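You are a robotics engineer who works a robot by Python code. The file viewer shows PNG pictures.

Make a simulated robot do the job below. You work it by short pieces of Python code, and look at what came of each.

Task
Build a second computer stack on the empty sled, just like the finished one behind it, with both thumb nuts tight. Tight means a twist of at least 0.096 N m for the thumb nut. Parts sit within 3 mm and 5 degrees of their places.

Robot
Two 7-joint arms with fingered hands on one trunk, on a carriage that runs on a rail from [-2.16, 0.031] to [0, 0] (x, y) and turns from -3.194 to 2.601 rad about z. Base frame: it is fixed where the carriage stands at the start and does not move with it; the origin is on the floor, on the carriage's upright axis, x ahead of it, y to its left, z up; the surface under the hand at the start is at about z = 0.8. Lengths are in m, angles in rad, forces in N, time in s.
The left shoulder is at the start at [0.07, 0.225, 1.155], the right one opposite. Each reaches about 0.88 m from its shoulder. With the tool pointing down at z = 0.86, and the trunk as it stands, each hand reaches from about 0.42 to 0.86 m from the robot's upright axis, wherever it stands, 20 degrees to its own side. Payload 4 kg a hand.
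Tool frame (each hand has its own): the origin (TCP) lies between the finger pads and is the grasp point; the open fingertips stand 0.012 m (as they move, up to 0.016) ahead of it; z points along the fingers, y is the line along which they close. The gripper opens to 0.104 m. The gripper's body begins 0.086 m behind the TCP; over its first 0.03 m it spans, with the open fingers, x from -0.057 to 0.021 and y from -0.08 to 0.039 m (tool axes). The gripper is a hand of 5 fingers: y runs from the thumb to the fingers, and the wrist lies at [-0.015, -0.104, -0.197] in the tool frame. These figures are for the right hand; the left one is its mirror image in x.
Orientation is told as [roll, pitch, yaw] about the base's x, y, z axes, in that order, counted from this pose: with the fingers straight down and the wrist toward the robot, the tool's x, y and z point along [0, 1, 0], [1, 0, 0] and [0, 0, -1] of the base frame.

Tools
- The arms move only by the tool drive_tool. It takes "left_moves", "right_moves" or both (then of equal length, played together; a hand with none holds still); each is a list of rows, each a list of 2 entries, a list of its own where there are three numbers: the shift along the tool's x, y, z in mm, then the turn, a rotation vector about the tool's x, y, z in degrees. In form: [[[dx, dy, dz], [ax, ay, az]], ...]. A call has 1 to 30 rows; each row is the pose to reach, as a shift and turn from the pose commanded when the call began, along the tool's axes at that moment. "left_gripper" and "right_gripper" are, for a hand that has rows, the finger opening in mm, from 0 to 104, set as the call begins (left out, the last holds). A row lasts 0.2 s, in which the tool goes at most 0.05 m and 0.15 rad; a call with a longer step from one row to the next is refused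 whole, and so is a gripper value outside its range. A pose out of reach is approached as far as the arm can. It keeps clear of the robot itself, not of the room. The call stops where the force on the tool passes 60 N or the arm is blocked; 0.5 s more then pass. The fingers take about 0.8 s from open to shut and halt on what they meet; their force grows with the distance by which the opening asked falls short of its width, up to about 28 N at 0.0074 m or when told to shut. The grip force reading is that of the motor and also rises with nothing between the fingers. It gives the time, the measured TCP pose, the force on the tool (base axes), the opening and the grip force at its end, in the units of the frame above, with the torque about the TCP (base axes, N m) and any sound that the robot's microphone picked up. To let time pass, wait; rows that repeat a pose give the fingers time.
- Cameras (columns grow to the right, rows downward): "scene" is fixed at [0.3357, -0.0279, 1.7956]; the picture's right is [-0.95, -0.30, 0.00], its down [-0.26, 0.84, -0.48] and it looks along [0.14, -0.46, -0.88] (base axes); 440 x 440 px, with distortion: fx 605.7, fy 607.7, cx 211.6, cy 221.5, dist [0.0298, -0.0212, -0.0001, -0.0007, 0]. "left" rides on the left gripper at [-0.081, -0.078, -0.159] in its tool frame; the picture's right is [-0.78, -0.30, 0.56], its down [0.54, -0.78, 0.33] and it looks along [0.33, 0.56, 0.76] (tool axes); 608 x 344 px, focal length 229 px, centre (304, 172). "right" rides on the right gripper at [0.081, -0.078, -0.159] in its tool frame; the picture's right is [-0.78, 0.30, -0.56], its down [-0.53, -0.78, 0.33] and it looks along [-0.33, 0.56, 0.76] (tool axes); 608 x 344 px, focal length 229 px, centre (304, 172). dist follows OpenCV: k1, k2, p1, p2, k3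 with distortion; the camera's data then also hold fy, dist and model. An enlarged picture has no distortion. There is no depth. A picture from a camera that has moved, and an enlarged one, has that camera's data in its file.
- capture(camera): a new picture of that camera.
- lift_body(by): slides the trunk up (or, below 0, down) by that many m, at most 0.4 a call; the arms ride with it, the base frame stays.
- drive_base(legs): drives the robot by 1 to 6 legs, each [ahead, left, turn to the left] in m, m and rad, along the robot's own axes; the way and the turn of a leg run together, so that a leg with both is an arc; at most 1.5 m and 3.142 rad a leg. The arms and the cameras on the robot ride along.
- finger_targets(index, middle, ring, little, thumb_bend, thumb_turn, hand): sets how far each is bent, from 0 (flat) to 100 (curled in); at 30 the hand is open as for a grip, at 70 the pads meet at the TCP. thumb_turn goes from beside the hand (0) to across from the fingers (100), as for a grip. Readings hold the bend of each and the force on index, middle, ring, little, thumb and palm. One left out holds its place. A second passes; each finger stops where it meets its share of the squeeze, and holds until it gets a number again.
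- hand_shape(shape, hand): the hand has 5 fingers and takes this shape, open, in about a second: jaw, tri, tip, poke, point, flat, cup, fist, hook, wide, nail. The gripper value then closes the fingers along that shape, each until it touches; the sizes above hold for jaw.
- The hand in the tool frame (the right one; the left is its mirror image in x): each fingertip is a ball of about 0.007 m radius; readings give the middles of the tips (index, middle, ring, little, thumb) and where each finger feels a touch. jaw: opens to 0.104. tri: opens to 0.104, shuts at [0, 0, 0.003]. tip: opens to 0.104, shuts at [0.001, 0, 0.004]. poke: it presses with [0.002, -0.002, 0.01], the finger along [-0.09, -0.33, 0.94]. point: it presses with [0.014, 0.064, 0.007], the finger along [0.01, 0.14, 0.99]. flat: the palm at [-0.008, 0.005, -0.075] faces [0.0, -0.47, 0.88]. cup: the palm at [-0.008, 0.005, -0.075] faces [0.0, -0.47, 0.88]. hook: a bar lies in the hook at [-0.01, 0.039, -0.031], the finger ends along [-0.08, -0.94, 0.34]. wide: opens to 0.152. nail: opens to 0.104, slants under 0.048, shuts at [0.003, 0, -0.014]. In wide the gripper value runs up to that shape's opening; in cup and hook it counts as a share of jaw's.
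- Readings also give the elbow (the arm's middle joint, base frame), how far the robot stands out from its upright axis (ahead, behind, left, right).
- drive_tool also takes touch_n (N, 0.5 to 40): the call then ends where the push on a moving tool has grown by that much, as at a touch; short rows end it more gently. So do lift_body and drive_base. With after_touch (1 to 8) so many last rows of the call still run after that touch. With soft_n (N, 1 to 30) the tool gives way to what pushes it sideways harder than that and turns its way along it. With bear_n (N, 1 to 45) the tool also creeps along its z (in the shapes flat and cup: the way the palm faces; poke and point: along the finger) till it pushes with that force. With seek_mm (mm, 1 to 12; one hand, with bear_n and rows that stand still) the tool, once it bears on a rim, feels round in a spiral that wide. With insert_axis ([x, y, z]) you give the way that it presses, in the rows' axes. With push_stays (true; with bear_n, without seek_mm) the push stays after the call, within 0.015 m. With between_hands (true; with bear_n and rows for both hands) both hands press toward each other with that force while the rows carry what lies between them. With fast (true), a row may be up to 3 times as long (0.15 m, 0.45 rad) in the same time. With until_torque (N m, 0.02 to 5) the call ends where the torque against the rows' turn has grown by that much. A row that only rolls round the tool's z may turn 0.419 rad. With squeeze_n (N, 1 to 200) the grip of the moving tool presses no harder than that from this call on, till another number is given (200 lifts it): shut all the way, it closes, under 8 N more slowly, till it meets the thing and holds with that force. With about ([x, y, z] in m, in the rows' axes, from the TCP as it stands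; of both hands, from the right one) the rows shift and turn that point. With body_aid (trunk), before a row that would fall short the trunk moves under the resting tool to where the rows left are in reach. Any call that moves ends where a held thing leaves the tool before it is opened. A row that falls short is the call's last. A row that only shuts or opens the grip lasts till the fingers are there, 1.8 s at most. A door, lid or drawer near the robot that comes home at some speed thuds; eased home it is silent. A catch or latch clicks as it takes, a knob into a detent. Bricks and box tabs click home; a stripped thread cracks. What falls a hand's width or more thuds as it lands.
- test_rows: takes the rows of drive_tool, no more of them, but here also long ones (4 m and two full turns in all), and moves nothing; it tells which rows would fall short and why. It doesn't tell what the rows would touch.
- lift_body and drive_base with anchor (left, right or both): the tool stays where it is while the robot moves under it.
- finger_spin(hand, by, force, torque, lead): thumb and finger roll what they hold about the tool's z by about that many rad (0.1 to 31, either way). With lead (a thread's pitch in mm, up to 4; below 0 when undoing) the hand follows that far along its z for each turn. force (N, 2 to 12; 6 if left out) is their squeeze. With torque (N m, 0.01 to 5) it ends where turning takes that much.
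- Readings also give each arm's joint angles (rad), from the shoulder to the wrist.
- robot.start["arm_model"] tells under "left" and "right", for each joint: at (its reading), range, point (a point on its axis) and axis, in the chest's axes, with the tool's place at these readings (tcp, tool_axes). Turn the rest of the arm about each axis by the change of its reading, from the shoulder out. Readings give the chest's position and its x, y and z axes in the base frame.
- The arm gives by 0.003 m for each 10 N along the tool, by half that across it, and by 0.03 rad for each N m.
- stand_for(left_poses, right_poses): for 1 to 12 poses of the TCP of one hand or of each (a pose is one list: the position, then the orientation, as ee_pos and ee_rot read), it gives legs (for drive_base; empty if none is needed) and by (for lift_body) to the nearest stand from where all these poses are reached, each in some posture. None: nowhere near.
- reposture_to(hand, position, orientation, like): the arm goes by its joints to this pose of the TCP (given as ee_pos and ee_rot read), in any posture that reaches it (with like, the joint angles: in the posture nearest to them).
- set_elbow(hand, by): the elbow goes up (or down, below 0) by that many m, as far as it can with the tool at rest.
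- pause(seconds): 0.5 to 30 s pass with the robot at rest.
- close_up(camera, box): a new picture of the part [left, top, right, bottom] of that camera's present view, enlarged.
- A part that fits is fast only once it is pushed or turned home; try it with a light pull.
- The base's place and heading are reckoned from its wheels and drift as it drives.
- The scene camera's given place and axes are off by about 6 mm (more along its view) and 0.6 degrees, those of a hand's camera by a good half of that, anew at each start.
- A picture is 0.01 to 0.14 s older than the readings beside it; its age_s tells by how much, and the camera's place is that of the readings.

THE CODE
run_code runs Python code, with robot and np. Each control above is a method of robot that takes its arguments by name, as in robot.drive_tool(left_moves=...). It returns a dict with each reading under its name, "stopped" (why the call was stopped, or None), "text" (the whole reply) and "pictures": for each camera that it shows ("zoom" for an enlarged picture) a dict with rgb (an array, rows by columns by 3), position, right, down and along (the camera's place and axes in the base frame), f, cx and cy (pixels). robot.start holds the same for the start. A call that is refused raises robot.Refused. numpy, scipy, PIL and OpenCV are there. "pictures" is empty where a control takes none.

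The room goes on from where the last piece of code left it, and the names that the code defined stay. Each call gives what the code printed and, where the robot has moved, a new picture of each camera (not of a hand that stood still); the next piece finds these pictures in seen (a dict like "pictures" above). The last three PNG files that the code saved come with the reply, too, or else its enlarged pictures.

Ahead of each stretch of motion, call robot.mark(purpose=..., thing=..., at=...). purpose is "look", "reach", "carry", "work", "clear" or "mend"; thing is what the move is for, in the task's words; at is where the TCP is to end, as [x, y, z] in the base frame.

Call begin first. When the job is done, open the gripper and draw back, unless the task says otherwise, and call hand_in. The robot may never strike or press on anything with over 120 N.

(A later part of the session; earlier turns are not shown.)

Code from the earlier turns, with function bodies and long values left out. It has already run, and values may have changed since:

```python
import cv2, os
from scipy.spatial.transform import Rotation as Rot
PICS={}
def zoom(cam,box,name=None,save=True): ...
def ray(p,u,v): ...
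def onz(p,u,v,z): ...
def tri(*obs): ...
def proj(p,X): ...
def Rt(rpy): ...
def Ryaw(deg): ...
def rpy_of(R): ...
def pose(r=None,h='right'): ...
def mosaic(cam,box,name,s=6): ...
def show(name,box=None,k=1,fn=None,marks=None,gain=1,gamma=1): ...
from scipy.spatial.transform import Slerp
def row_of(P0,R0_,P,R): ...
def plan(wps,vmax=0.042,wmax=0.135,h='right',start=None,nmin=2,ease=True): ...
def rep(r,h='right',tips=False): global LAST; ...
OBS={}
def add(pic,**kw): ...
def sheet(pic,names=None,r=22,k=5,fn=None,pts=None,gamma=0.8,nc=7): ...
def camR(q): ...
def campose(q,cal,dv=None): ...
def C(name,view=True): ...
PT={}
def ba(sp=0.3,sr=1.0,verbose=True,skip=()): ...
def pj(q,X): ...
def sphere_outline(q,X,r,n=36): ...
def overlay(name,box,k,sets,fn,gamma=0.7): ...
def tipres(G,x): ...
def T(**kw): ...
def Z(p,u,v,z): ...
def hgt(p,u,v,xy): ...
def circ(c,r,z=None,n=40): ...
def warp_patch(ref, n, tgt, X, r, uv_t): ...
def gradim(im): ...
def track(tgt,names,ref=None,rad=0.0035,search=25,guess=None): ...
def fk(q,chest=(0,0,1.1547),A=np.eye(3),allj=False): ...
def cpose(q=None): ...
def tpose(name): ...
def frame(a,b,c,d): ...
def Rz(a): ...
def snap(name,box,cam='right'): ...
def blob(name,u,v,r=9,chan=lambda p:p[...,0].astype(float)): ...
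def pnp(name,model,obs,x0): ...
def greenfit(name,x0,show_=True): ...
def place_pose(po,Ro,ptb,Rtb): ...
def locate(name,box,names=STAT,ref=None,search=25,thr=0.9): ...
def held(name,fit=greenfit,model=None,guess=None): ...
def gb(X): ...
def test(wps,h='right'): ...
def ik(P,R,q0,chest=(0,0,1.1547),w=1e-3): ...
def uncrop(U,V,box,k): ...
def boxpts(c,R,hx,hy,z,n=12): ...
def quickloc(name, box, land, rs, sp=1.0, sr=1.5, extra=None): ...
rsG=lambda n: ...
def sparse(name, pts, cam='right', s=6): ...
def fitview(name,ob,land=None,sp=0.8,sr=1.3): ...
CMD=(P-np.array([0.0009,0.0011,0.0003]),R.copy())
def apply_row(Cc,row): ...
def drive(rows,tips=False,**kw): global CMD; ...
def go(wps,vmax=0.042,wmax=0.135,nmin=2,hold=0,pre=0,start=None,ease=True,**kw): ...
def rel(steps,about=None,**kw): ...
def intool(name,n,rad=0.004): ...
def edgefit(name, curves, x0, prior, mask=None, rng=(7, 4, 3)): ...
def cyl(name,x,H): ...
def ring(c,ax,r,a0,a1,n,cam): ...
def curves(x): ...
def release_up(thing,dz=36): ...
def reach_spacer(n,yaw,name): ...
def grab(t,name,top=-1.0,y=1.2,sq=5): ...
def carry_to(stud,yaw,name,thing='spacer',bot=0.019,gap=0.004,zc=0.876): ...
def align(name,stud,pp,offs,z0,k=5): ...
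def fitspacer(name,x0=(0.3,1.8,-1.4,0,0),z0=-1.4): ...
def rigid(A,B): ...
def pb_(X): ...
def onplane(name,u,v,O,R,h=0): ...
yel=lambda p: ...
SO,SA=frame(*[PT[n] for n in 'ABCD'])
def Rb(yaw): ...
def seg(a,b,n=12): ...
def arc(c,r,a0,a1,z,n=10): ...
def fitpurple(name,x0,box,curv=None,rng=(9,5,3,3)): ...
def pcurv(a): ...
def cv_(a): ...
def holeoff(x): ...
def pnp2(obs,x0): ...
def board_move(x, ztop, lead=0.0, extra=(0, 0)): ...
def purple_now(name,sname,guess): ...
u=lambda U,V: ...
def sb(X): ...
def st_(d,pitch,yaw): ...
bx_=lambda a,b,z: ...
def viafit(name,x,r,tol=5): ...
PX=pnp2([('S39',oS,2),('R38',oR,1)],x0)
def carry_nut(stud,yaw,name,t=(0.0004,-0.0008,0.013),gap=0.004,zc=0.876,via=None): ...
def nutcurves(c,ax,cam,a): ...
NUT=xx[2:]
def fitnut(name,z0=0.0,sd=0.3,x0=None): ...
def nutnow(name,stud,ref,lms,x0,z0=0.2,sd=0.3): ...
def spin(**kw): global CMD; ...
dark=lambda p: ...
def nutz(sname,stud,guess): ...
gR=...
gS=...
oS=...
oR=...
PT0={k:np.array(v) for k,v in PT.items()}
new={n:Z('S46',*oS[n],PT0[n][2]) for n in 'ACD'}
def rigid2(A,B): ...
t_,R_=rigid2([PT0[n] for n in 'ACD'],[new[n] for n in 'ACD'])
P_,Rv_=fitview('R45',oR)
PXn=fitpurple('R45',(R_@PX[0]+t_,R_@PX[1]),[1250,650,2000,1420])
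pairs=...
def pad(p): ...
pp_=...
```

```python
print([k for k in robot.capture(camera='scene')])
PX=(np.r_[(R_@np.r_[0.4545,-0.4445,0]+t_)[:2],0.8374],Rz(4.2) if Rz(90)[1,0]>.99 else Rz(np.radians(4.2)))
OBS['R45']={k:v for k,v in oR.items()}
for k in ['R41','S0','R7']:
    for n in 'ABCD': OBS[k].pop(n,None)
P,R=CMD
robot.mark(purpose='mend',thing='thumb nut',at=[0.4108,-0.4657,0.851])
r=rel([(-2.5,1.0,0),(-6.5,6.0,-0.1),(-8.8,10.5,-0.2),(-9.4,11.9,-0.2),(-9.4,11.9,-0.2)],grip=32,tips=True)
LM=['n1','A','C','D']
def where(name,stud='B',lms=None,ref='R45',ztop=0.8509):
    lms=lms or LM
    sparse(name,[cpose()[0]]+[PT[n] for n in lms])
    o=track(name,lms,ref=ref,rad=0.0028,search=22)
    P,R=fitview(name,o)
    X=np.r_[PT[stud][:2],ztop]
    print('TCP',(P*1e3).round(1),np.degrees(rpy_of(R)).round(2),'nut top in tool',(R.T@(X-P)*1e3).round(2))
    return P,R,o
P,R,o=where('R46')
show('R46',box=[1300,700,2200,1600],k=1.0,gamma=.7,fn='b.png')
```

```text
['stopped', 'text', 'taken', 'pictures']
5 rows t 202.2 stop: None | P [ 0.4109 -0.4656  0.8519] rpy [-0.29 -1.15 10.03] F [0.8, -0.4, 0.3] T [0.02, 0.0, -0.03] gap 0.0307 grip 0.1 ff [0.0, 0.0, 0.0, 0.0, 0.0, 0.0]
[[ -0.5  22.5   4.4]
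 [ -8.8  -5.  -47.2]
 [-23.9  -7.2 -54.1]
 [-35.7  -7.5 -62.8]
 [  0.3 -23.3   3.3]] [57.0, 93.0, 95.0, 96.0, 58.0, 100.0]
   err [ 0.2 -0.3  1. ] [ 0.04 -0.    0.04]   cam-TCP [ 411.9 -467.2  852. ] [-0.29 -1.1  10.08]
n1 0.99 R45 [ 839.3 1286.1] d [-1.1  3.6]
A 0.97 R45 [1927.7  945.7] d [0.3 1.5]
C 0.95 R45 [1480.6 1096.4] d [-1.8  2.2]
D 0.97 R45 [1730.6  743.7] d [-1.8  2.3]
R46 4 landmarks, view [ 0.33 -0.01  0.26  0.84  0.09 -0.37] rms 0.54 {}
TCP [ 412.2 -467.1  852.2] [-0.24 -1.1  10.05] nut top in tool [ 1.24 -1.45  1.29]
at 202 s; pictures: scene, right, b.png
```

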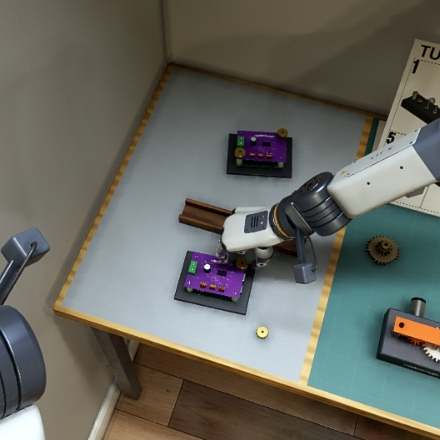

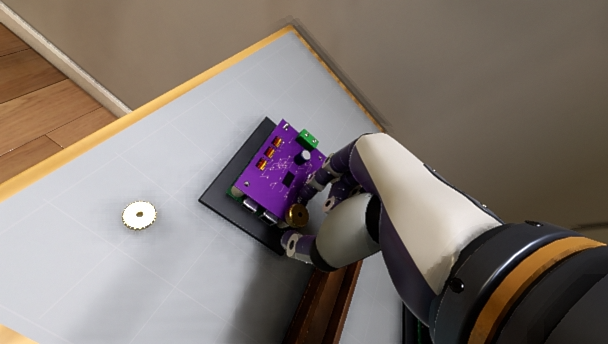

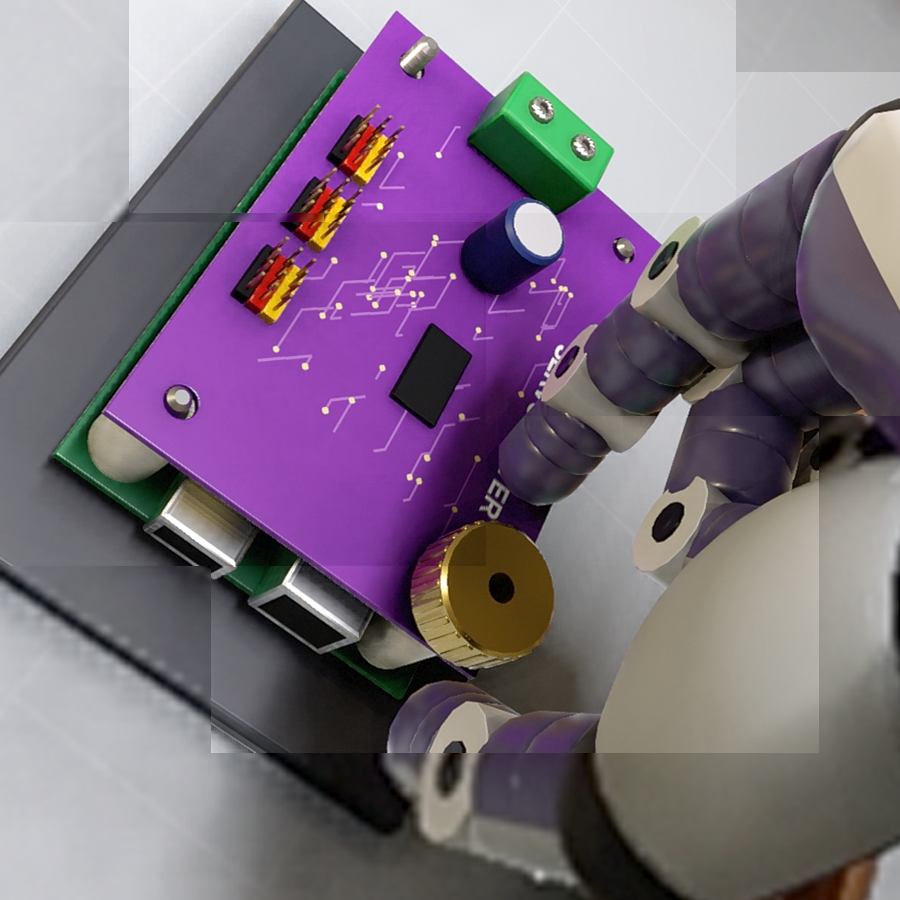

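```python
robot.mark(purpose='reach',thing='thumb nut',at=[0.4108,-0.4657,0.8507])
row=[[1.15,-1.0,1.4],[0,0,0]]
r=drive([row]*4,grip=0,squeeze_n=6,tips=True)
P,R,o=where('R47')
show('R47',box=[1500,1000,2100,1550],k=1.5,gamma=.7,fn='b.png')
print(r['text'])
```

```text
4 rows t 203.5 stop: None | P [ 0.411  -0.4654  0.8492] rpy [-0.29 -1.15 10.03] F [0.9, -0.1, -0.1] T [-0.01, 0.0, -0.01] gap 0.0141 grip 6.5 ff [5.8, 0.0, 0.0, 0.1, 5.8, 0.0]
[[  1.5  14.1   4.3]
 [ -9.2  -3.8 -51.4]
 [-25.5  -6.2 -58.9]
 [-35.6  -7.7 -65.2]
 [ -0.3 -16.1   3.2]] [64.0, 95.0, 97.0, 99.0, 64.0, 100.0]
right_touch [[-0.0004, 0.0087, 0.0038], None, None, None, [0.001, -0.0092, 0.0025]]
   err [-0.3 -0.8  0.9] [-0.03 -0.06  0.05]   cam-TCP [ 409.5 -466.7  851.5] [-0.35 -1.15 10.09]
n1 0.98 R45 [ 854.3 1280.4] d [-6.3 12.2]
A 0.97 R45 [1938.   942.4] d [2.5 5.5]
C 0.95 R45 [1494.1 1091.6] d [-2.2  8.4]
D 0.96 R45 [1741.7  740. ] d [-0.7  5.5]
R47 4 landmarks, view [ 1.54  0.36 -0.51  1.18  0.1  -0.26] rms 0.63 {'A': [-1.5, 0.2]}
TCP [ 411.  -466.2  850.9] [-0.29 -1.16 10.07] nut top in tool [ 0.15 -0.39 -0.01]
time_s: 203.5
left_ee_pos: [0.6173, -0.0986, 1.2067]
left_ee_rot: [0.0, -0.001, 0.002]
left_contact_force: [-0.2, -0.7, -0.2]
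left_mean force: [0.02, -0.11, 0.22]
left_torque: [0.04, 0.0, 0.0]
left_finger_gap: 0.1035
left_grip_force: 0.1
left_shape: jaw
left_bend: [30.0, 30.0, 30.0, 30.0, 30.0, 97.0]
left_finger forces: [0.0, 0.1, 0.1, 0.1, 0.0, 0.0]
left_fingertips: [[-0.0062, 0.058, 0.0021], [0.0108, 0.0587, 0.004], [0.0282, 0.0601, 0.0009], [0.0428, 0.0569, -0.0197], [0.0004, -0.0589, 0.0022]]
left_joint angles: [1.625, -0.269, -0.667, 1.033, 0.44, -1.944, 0.77]
left_elbow: [0.3945, 0.1252, 1.1871]
right_ee_pos: [0.411, -0.4654, 0.8492]
right_ee_rot: [-0.005, -0.02, 0.175]
right_contact_force: [0.9, -0.1, -0.1]
right_mean force: [0.31, -0.02, -0.07]
right_torque: [-0.01, 0.0, -0.01]
right_finger_gap: 0.0141
right_grip_force: 6.5
right_shape: tip
right_bend: [64.0, 95.0, 97.0, 99.0, 64.0, 100.0]
right_finger forces: [5.8, 0.0, 0.0, 0.1, 5.8, 0.0]
right_fingertips: [[0.0015, 0.0141, 0.0043], [-0.0092, -0.0038, -0.0514], [-0.0255, -0.0062, -0.0589], [-0.0356, -0.0077, -0.0652], [-0.0003, -0.0161, 0.0032]]
right_touch: [[-0.0004, 0.0087, 0.0038], -, -, -, [0.001, -0.0092, 0.0025]]
right_joint angles: [-0.105, 2.011, -0.663, 2.049, 0.707, -0.086, 1.075]
right_elbow: [0.1007, -0.54, 1.2889]
right joints allow a turn about the tool's z of: [2.618, -6.283]
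trunk travel left (down, up): [-0.651, 0.289]
robot x, y, heading: [-0.0039, -0.0007, 0.001]
stands out: [0.693, 2.382, 0.293, 0.606]
chest position: [-0.0002, 0.0005, 1.1555]
chest axes: [[1.0, 0.0, 0.0], [0.0, 1.0, 0.0001], [0.0, -0.0001, 1.0]]
at 204 s; pictures: scene, right, b.png
```

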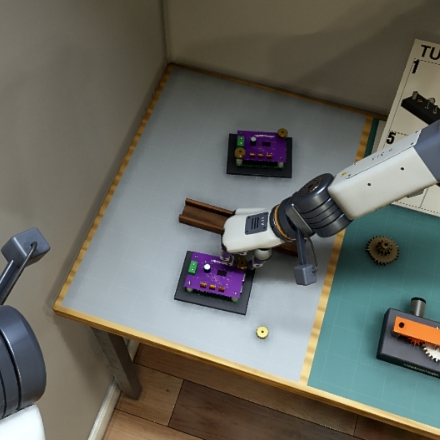

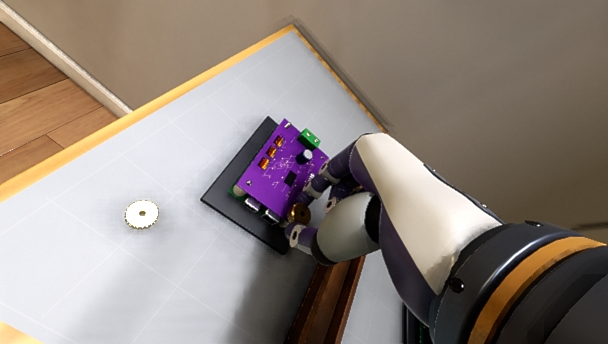

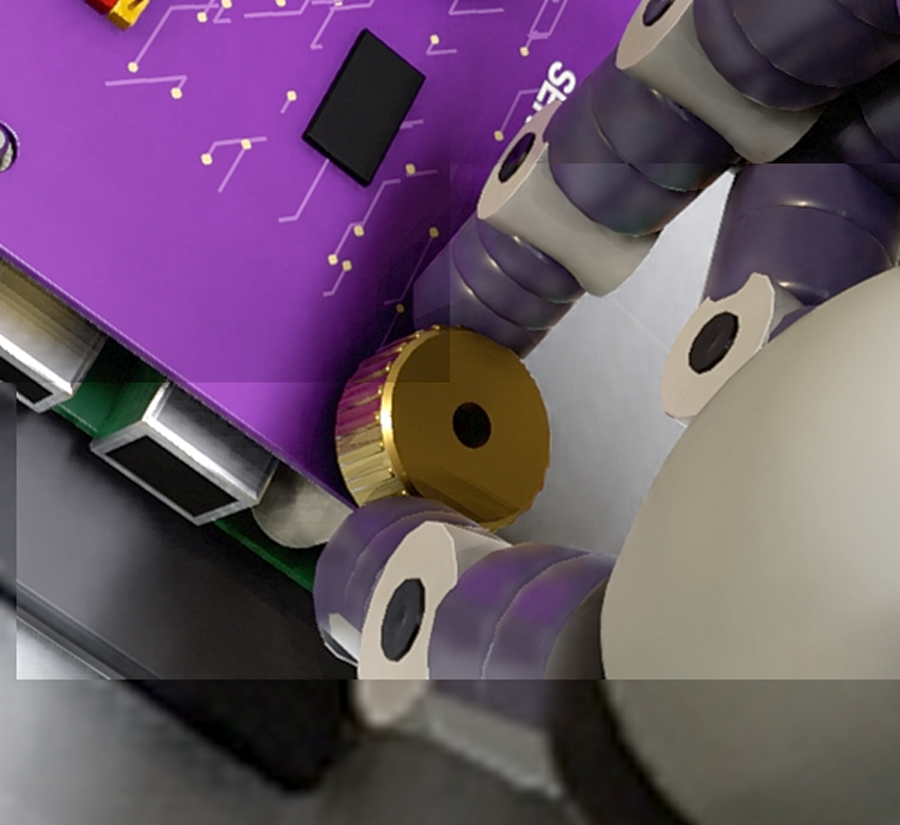

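```python
robot.mark(purpose='work',thing='thumb nut',at=[0.4108,-0.4657,0.8505])
def extra(r): print([l for l in r['text'].split('\n') if not l.startswith(('left_','chest','trunk','robot x','stands','time_s','right_ee','right_joint','right_elbow','right_finger','right_bend','right_shape','right_grip'))])
rows=[[[0,0,0],[0,0,0]]]*5+[[[0,0,0],[0,0,2.0*(i+1)]] for i in range(12)]
r=drive(rows,grip=0,squeeze_n=22,bear_n=8,push_stays=True,until_torque=0.14,about=[0.0002,-0.0005,0.003],tips=True)
extra(r)
P,R,o=where('R48')
show('R48',box=[1500,1000,2100,1550],k=1.5,gamma=.7,fn='b.png')
snap('S48',[168,238,262,322],'scene')
def sledshift(name,ref='S46'):
    out={}
    for n,uv in oS.items():
        if n=='nut': continue
        u0,v0=np.round(uv).astype(int);t=gradim(PICS[ref]['rgb'][v0-14:v0+15,u0-14:u0+15]);w=gradim(PICS[name]['rgb'][v0-44:v0+45,u0-44:u0+45])
        m=cv2.matchTemplate(w,t,cv2.TM_CCOEFF_NORMED);_,sc,_,(i,j)=cv2.minMaxLoc(m)
        if 0<i<60 and 0<j<60:
            dx=.5*(m[j,i-1]-m[j,i+1])/(m[j,i-1]-2*m[j,i]+m[j,i+1]);dy=.5*(m[j-1,i]-m[j+1,i])/(m[j-1,i]-2*m[j,i]+m[j+1,i])
            X=Z(name,uv[0]+i-30+dx,uv[1]+j-30+dy,PT[n][2]);out[n]=X;print(n,'%.2f'%sc,((X-PT[n])*1e3).round(2))
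    return out
sledshift('S48')
```

```text
17 rows t 208.9 stop: stopped in row 15 (right hand): the torque grew by the amount asked; the commanded pose is now the measured one | P [ 0.4112 -0.4615  0.8492] rpy [ 0.34 -1.38 -7.56] F [-1.6, 2.8, 1.7] T [0.05, -0.04, 0.11] gap 0.0128 grip 21.9 ff [23.0, 0.0, 0.0, 0.0, 20.7, 0.1]
[[  2.   11.9   4.1]
 [ -8.4  -1.1 -59.5]
 [-25.4  -5.  -65. ]
 [-36.7  -4.9 -69.8]
 [  0.9 -15.4   3.2]] [67.0, 100.0, 100.0, 100.0, 64.0, 100.0]
right_touch [[0.0018, 0.0093, 0.0044], None, None, None, [0.0008, -0.0093, 0.0035]]
   cam-TCP [ 412.7 -463.3  849.2] [ 0.32 -1.52 -7.62]
['right_contact_force: [-1.6, 2.8, 1.7]', 'right_torque: [0.05, -0.04, 0.11]', 'right_touch: [[0.0018, 0.0093, 0.0044], -, -, -, [0.0008, -0.0093, 0.0035]]', "right joints allow a turn about the tool's z of: [2.269, -6.283]", 'stopped in row 15 (right hand): the torque grew by the amount asked; the commanded pose is now the measured one']
n1 0.97 R45 [ 873.3 1605.3] d [ 2.5 -9.4]
A 0.89 R45 [1847.3  879. ] d [-1.2 -6.3]
C 0.75 R45 [1467.3 1198.7] d [-2.4 -9.6]
D 0.90 R45 [1605.   727.6] d [-0.1 -8.1]
R48 4 landmarks, view [-0.93 -0.31 -0.13  0.05  0.37 -1.76] rms 1.11 {'C': [2.5, 0.9]}
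TCP [ 411.6 -463.7  849. ] [ 0.32 -1.5  -7.72] nut top in tool [-2.46 -0.64 -1.92]
A 0.97 [ 0.11 -0.08  0.  ]
C 0.98 [-0.01  0.04  0.  ]
D 0.99 [ 0.06 -0.03  0.  ]
at 209 s; pictures: scene, right, b.png
```

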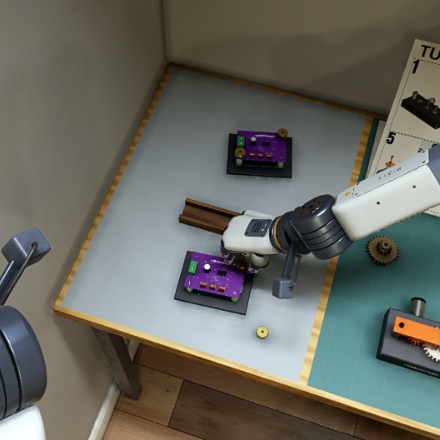

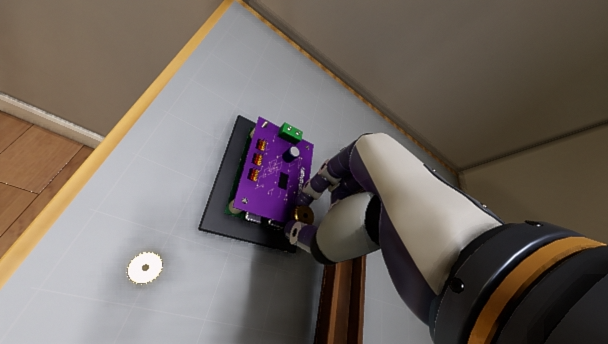

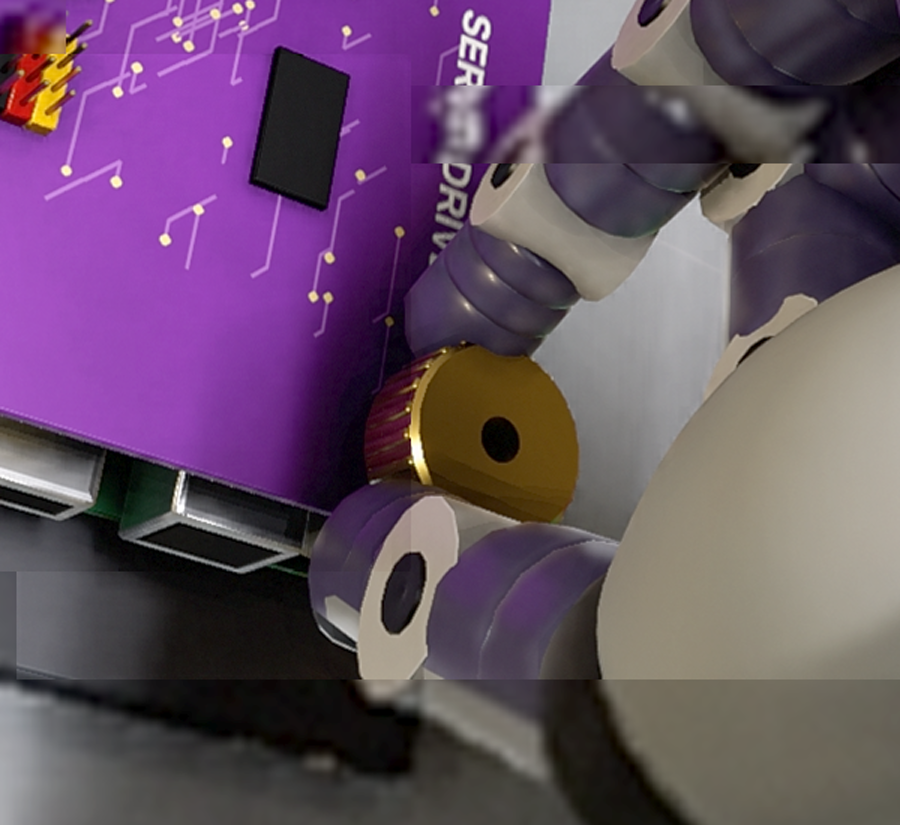

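```python
for i in range(2):
    r=robot.pause(seconds=0.5);rep(r);extra(r);print(r['left_torque'])
```

```text
t 209.4 stop: None | P [ 0.4112 -0.4615  0.8492] rpy [ 0.29 -1.43 -7.68] F [-1.4, 2.4, 3.7] T [0.02, -0.04, 0.13] gap 0.0128 grip 22.1 ff [23.4, 0.0, 0.0, 0.0, 20.9, 0.1]
right_touch [[0.0008, 0.0091, 0.0043], None, None, None, [0.0009, -0.0099, 0.0034]]
['right_contact_force: [-1.4, 2.4, 3.7]', 'right_mean force: [-1.45, 2.17, 2.34]', 'right_torque: [0.02, -0.04, 0.13]', 'right_touch: [[0.0008, 0.0091, 0.0043], -, -, -, [0.0009, -0.0099, 0.0034]]']
[0.01, 0.03, 0.01]
t 209.9 stop: None | P [ 0.4112 -0.4615  0.8492] rpy [ 0.29 -1.43 -7.68] F [-0.9, 2.6, 2.0] T [-0.01, -0.05, 0.12] gap 0.0128 grip 22.0 ff [23.7, 0.0, 0.1, 0.1, 20.8, 0.0]
right_touch [[0.0006, 0.0088, 0.0045], None, None, None, [0.0007, -0.0096, 0.0027]]
['right_contact_force: [-0.9, 2.6, 2.0]', 'right_mean force: [-1.81, 2.27, 2.73]', 'right_torque: [-0.01, -0.05, 0.12]', 'right_touch: [[0.0006, 0.0088, 0.0045], -, -, -, [0.0007, -0.0096, 0.0027]]']
[-0.03, 0.02, 0.01]
at 210 s; pictures: scene
```

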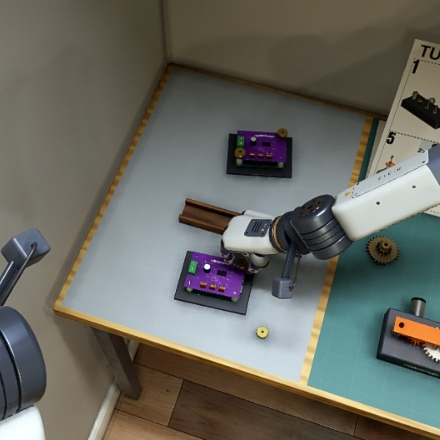

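```python
rows=[[[-0.4*min(i+1,3),0,-0.45*min(i+1,3)],[0,0,1.2*(i+1)]] for i in range(8)]
r=drive(rows,until_torque=0.035,about=[-0.0022,-0.0006,0.003],tips=True)
extra(r)
P,R,o=where('R49')
show('R49',box=[1500,1000,2100,1550],k=1.5,gamma=.7,fn='b.png')
snap('S49',[168,238,262,322],'scene');sledshift('S49')
```

```text
8 rows t 210.9 stop: stopped in row 3 (right hand): the held thing left the tool; the commanded pose is now the measured one | P [ 0.4141 -0.4625  0.85  ] rpy [ 0.57 -1.38 -8.94] F [3.3, 4.4, 0.4] T [0.01, -0.02, -0.02] gap 0.0056 grip 8.6 ff [0.0, 0.0, 0.0, 0.1, 5.5, 0.0]
[[  1.2  11.4   4.1]
 [ -8.5  -2.8 -47.1]
 [-25.2  -8.5 -56.8]
 [-36.5  -7.9 -61.7]
 [  5.8  -1.    0.6]] [66.0, 93.0, 95.0, 96.0, 72.0, 100.0]
right_touch [None, None, None, None, [0.0004, -0.007, 0.0002]]
   cam-TCP [ 415.  -463.9  850.8] [ 0.47 -1.49 -8.97]
['right_contact_force: [3.3, 4.4, 0.4]', 'right_torque: [0.01, -0.02, -0.02]', 'right_touch: [-, -, -, -, [0.0004, -0.007, 0.0002]]', "right joints allow a turn about the tool's z of: [2.269, -6.283]", 'stopped in row 3 (right hand): the held thing left the tool; the commanded pose is now the measured one']
n1 0.97 R45 [ 863.2 1657.7] d [ 3.4 -1.4]
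A 0.48 R45 [1841.5  885.6] d [11.1 -7.7]
C 0.21 R45 [1475.4 1253.3] d [21.2 19.6]
D 0.42 R45 [1567.3  759.7] d [-14.4   9.4]
R49 4 landmarks, view [ 0.13  0.33 -0.53  0.5   0.7   3.45] rms 12.21 {'n1': [1.0, 2.3], 'A': [-5.1, 9.9], 'C': [-15.6, -17.8], 'D': [21.0, -7.9]}
TCP [ 415.3 -463.3  850.2] [ 0.49 -1.45 -8.78] nut top in tool [-3.51 -4.27 -0.83]
A 0.35 [ 1.58 -9.13  0.  ]
at 211 s; pictures: scene, right, b.png
```

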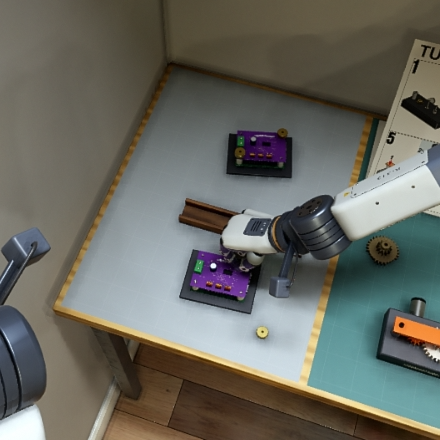

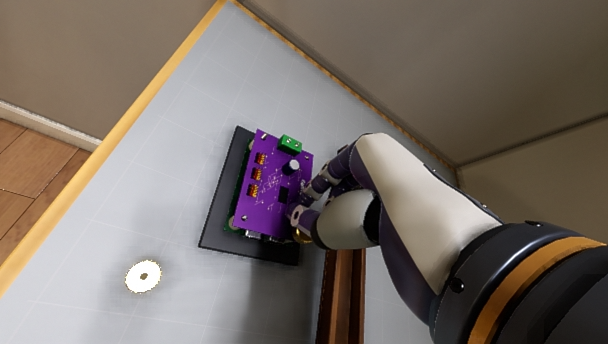

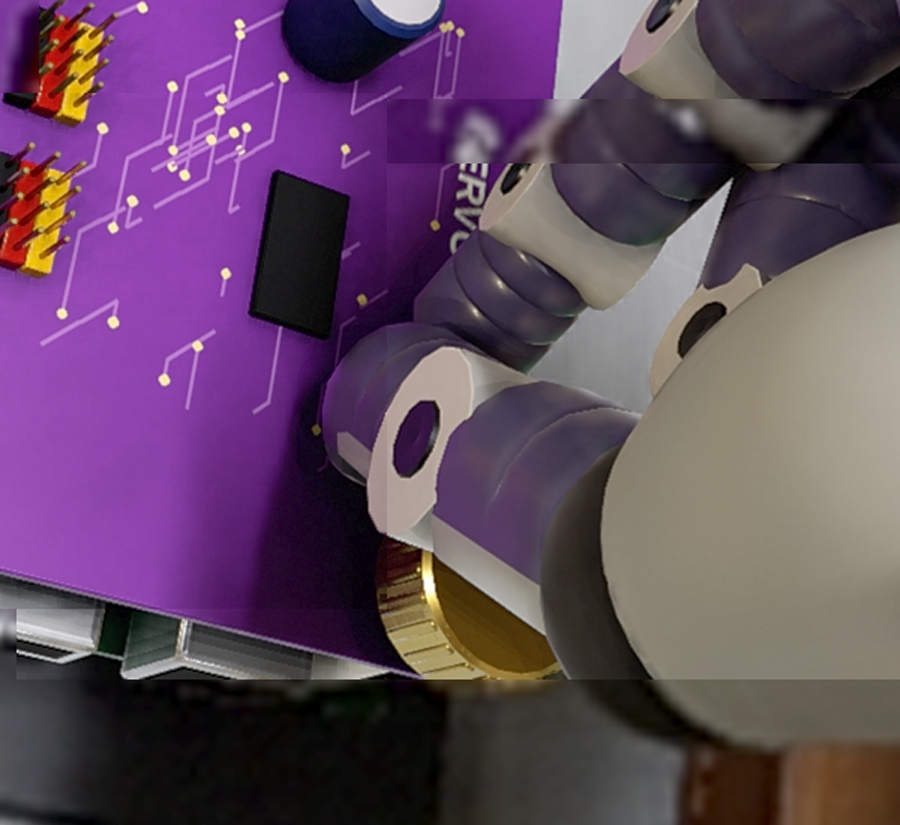

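```python
snap('S50',[172,238,266,322],'scene')
show('S50',k=2,fn='a.png')
sparse('R50',[cpose()[0]]+[PT[n]+[-.008,-.005,0] for n in ['A','C','D']]+[PT['n1'],np.array([0.395,-0.475,0.85])])
show('R50',box=[1100,650,2200,1700],k=1.0,gamma=.7,fn='b.png')
```

```text
at 211 s; pictures: a.png, b.png
```

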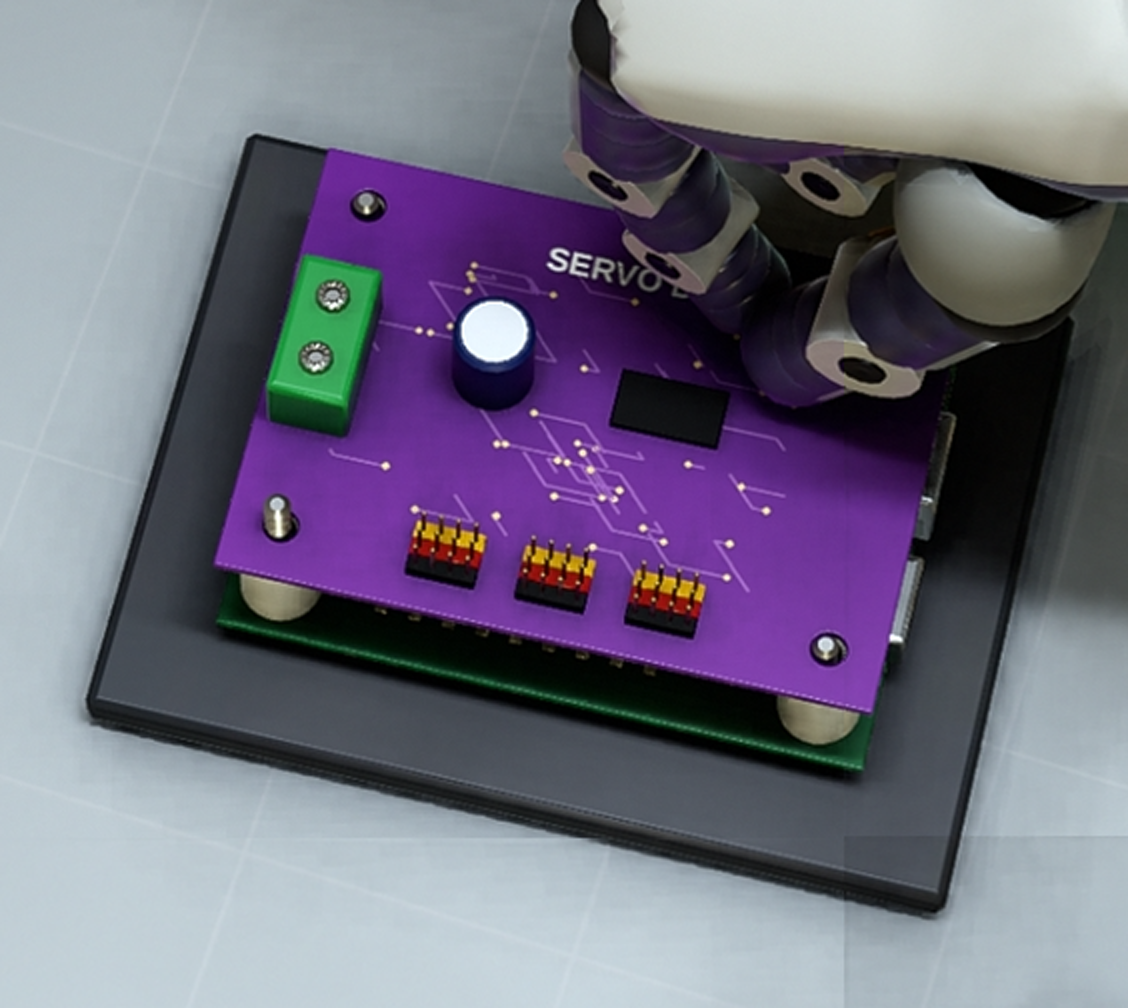

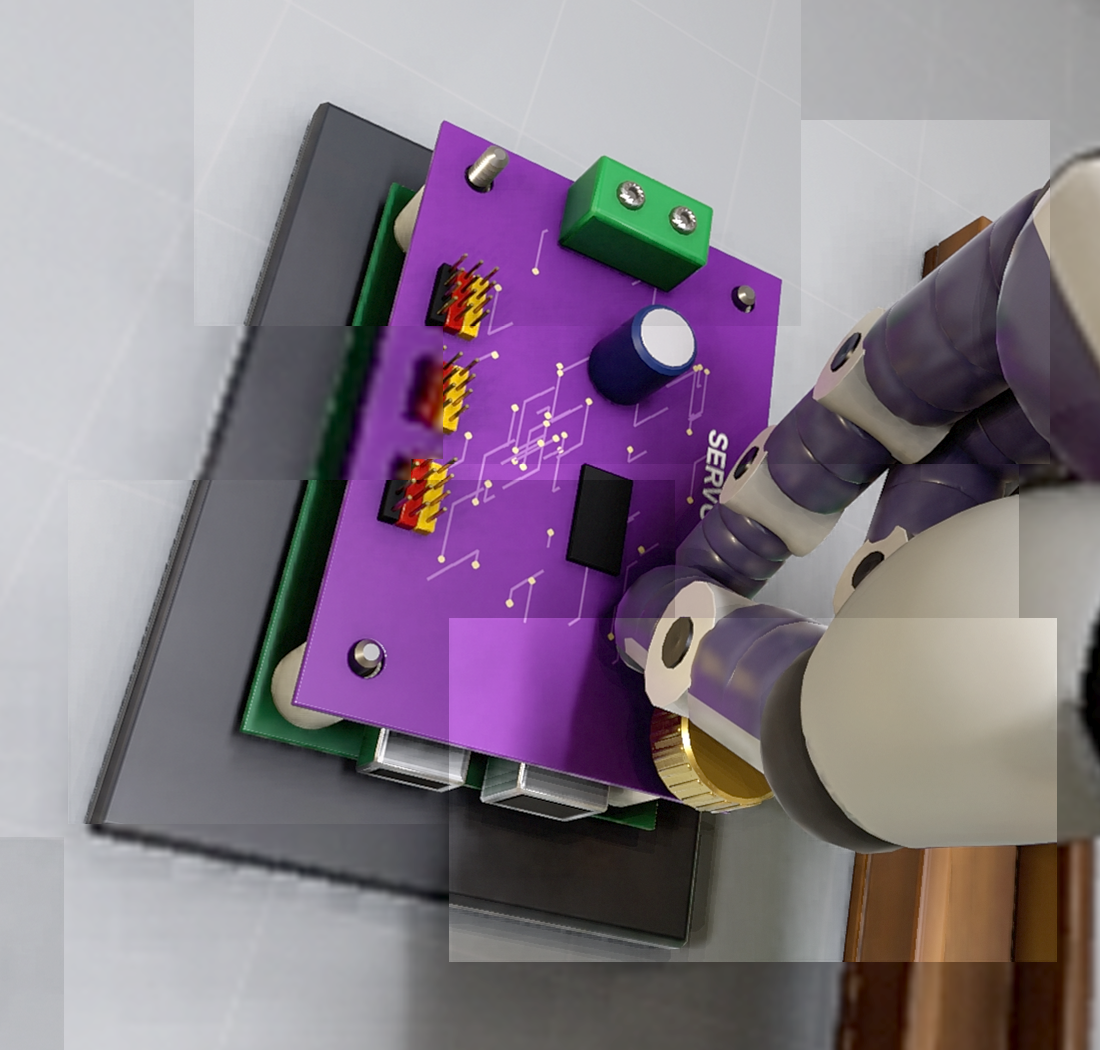

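```python
def sledfit(name,guess,ref='S46',upd=True):
    # guess: rough px of A,C,D tips in the scene snap `name`
    out={}
    for n in guess:
        uv=oS[n];u0,v0=np.round(uv).astype(int);g=np.round(guess[n]).astype(int)
        t=PICS[ref]['rgb'][v0-4:v0+5,u0-4:u0+5].mean(2).astype(np.float32);w=PICS[name]['rgb'][g[1]-9:g[1]+10,g[0]-9:g[0]+10].mean(2).astype(np.float32)
        m=cv2.matchTemplate(w,t,cv2.TM_CCOEFF_NORMED);_,sc,_,(i,j)=cv2.minMaxLoc(m)
        i=min(max(i,1),9);j=min(max(j,1),9)
        dx=.5*(m[j,i-1]-m[j,i+1])/(m[j,i-1]-2*m[j,i]+m[j,i+1]);dy=.5*(m[j-1,i]-m[j+1,i])/(m[j-1,i]-2*m[j,i]+m[j+1,i])
        p=g+[i-5+dx,j-5+dy]+(uv-[u0,v0]);out[n]=Z(name,*p,PT0[n][2]);print(n,'%.2f'%sc,p.round(1))
    t_,R_=rigid2([PT0[n] for n in out],[out[n] for n in out])
    global SO,SR
    if upd:
        for n in ['A','B','C','D','e1','e2','e3','e4','e5','e6']: PT[n]=R_@PT0[n]+t_
        SO=R_@np.r_[np.mean([PT0[n][:2] for n in 'ABCD'],0),0]+t_
        d=PT['A']-PT['B']+PT['D']-PT['C'];SR=Rot.from_rotvec([0,0,np.arctan2(d[1],d[0])]).as_matrix()
        print({n:(PT[n]*1e3).round(1).tolist() for n in 'ABCD'},'centre',(SO*1e3).round(1),'angle',np.degrees(np.arctan2(d[1],d[0])).round(2))
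sledfit('S50',{'A':(183,101),'C':(412.5,322),'D':(139,252)})
oR={'A':np.array([1100+747.,650+295]),'C':np.array([1100+370.,650+653]),'D':np.array([1100+501.,650+153]),'n1':np.array([863.2,1657.7])}
sheet('R50',pts=oR,r=22,k=5,gamma=.8,nc=5,fn='a.png')
show('R50',box=[1500,780,1840,1010],k=3.5,gamma=.7,fn='b.png')
show('S50',box=[110,170,270,310],k=7,gamma=.7,fn='c.png')
```

```text
A 0.89 [182.7  99.7]
C 0.93 [412.3 321.7]
D 0.94 [138.  251.4]
rot -8.64 res [[0.01, -0.01], [-0.02, 0.01], [0.0, -0.0]]
{'A': [481.7, -465.5, 839.4], 'B': [401.9, -470.7, 845.2], 'C': [398.6, -418.9, 839.5], 'D': [478.3, -413.7, 845.2]} centre [ 440.1 -442.2    0. ] angle 3.71
at 211 s; pictures: a.png, b.png, c.png
```

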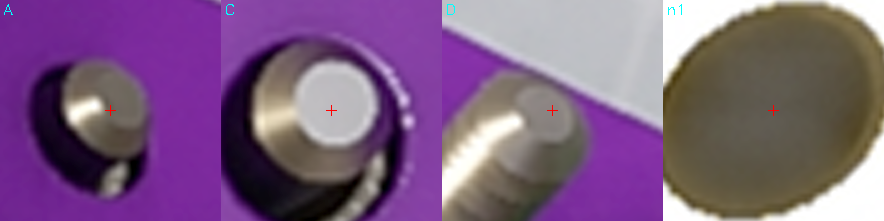

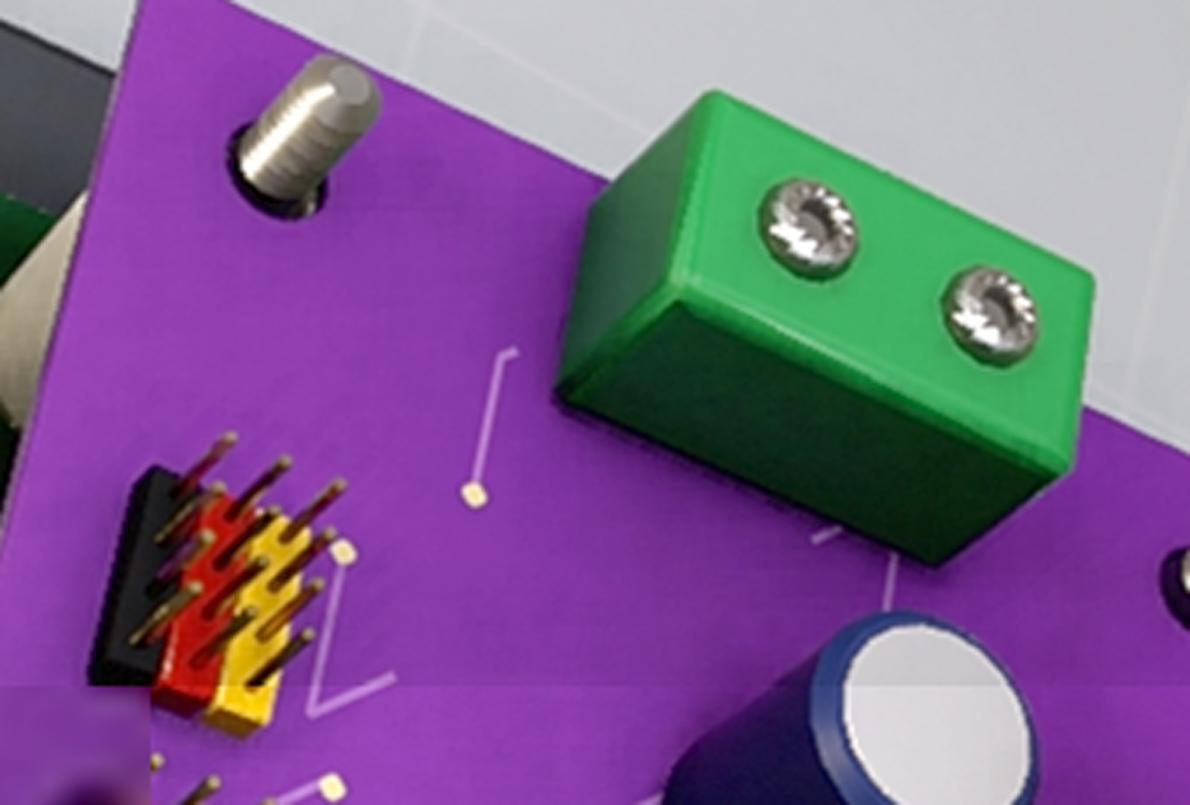

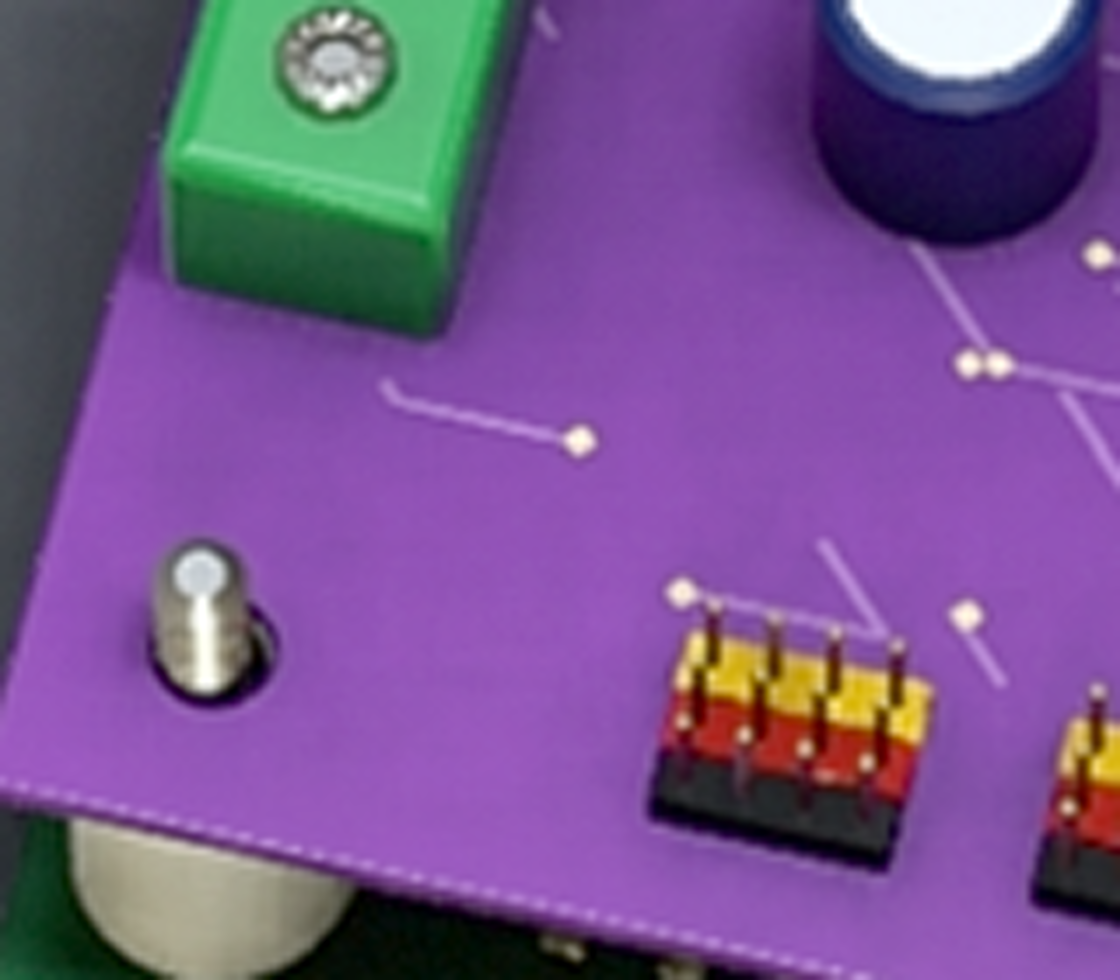

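```python
oR={'A':np.array([1847+1.0,945-1.9]),'C':np.array([1470+1.3,1303-1.7]),'D':np.array([1601-1.4,803+.8]),'n1':np.array([863.2,1657.7])}
P,R=fitview('R50',oR);OBS['R50']=oR
for n in 'ACD': OBS['R45'].pop(n,None)
print(P,np.degrees(rpy_of(R)),'B in tool',R.T@(np.r_[PT['B'][:2],.8509]-P)*1e3)
fS=lambda u,v:(110+(u+.5)/7,170+(v+.5)/7); fR=lambda u,v:(1500+(u+.5)/3.5,780+(v+.5)/3.5)
for n,a,b in [('pin black',(683,721),(230,439)),('pin yellow',(714,604),(340,486)),('term top',(432,222),(680,290)),('term foot',(440,338),(556,399)),('term top2',(168,168),(712,95))]:
    X,e=tri((C('S50'),*fS(*a)),(C('R50'),*fR(*b)));print(n,(SR.T@(X-SO)*1e3).round(1),e)
print('D',(SR.T@(PT['D']-SO)*1e3).round(1))
print(NUT)
```

```text
R50 4 landmarks, view [-0.23  0.26 -0.16  0.04 -0.23 -1.25] rms 0.46 {}
[ 0.4147 -0.4638  0.8507] [ 0.4735 -1.5053 -9.0463] B in tool [ -8.8511 -11.4837  -0.5895]
pin black [ 19.3  27.9 845.9] [0.02, 0.02]
pin yellow [ 19.3  22.6 846. ] [0.0, 0.0]
term top [ 34.1  10.3 849.3] [0.11, 0.11]
term foot [ 33.8  10.6 838.1] [0.01, 0.01]
term top2 [ 45.1  10.6 849.3] [0.13, 0.13]
D [ 40.   25.9 845.2]
[ 2.2003  9.9701 10.0052  9.0394]
at 211 s; pictures: none, as the robot has not moved
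```

```python
robot.mark(purpose='clear',thing='thumb nut',at=[0.413,-0.456,0.868])
r=rel([(1.8,1.8,1.5),(2.2,3,8),(-1,7,17)],tips=True)
n1=PT['n1'];Rg=Ryaw(15)
tgt=np.array([n1[0],n1[1],0.8185])-Rg@[0,-0.0003,0]
robot.mark(purpose='reach',thing='thumb nut',at=[float(tgt[0]),float(tgt[1]),0.8128])
P,R=CMD;d=tgt-P;d[2]=0;u_=d/np.linalg.norm(d)
mid=P+0.55*d;mid[2]=0.868
pre=tgt-0.005*u_;pre[2]=0.842
r=go([(mid,Slerp([0,1],Rot.from_matrix([R,Rg]))(0.65).as_matrix()),(pre,Rg),(tgt,Rg)],vmax=0.042,hold=1,grip=36,squeeze_n=6,tips=True)
sparse('R51',[n1,PT['C'],PT['D'],PT['B'],PT['A']]);t,P,R=intool('R51','n1',rad=0.005);print(t)
show('R51',box=[1500,950,2200,1550],k=1.3,gamma=.8,fn='b.png')
snap('S51',[172,238,266,322],'scene');show('S51',k=2,fn='a.png')
```

```text
3 rows t 212.1 stop: None | P [ 0.412  -0.4562  0.8651] rpy [ 0.4  -1.43 -9.17] F [0.2, -0.1, 0.2] T [-0.05, 0.0, -0.01] gap 0.0 grip 15.4 ff [0.0, 0.0, 0.0, 0.1, 0.1, 0.0]
[[  2.2   7.5   4.4]
 [ -8.3  -3.6 -46.9]
 [-25.   -7.4 -55.4]
 [-36.5  -7.9 -61.7]
 [  1.   -5.3   2.8]] [67.0, 93.0, 95.0, 96.0, 70.0, 100.0]
   err [-1.5 -1.3 -1.7] [-0.21 -0.03 -0.15]   cam-TCP [ 412.3 -458.5  866.3] [ 0.27 -1.55 -9.12]
6 rows t 213.7 stop: None | P [ 0.3421 -0.3695  0.8185] rpy [ 0.06  0.17 14.78] F [0.6, -0.2, -0.6] T [0.01, -0.03, 0.0] gap 0.0359 grip 0.0 ff [0.0, 0.1, 0.0, 0.0, 0.1, 0.1]
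[[ -0.1  25.4   4. ]
 [ -8.3  -3.6 -46.9]
 [-25.   -7.4 -55.4]
 [-36.5  -7.9 -61.7]
 [ -0.4 -26.    2.6]] [56.0, 93.0, 95.0, 96.0, 56.0, 100.0]
   err [-4.1  1.2 -0.4] [-0.05 -0.05 -0.21]   cam-TCP [ 341.8 -370.8  817.6] [-0.06 -0.03 14.79]
n1 0.87 R4 [1808.1 1269.2] d [-8.2 -2.2]
[-0.6339  3.2353  4.4908]
at 214 s; pictures: scene, right, b.png, a.png
```

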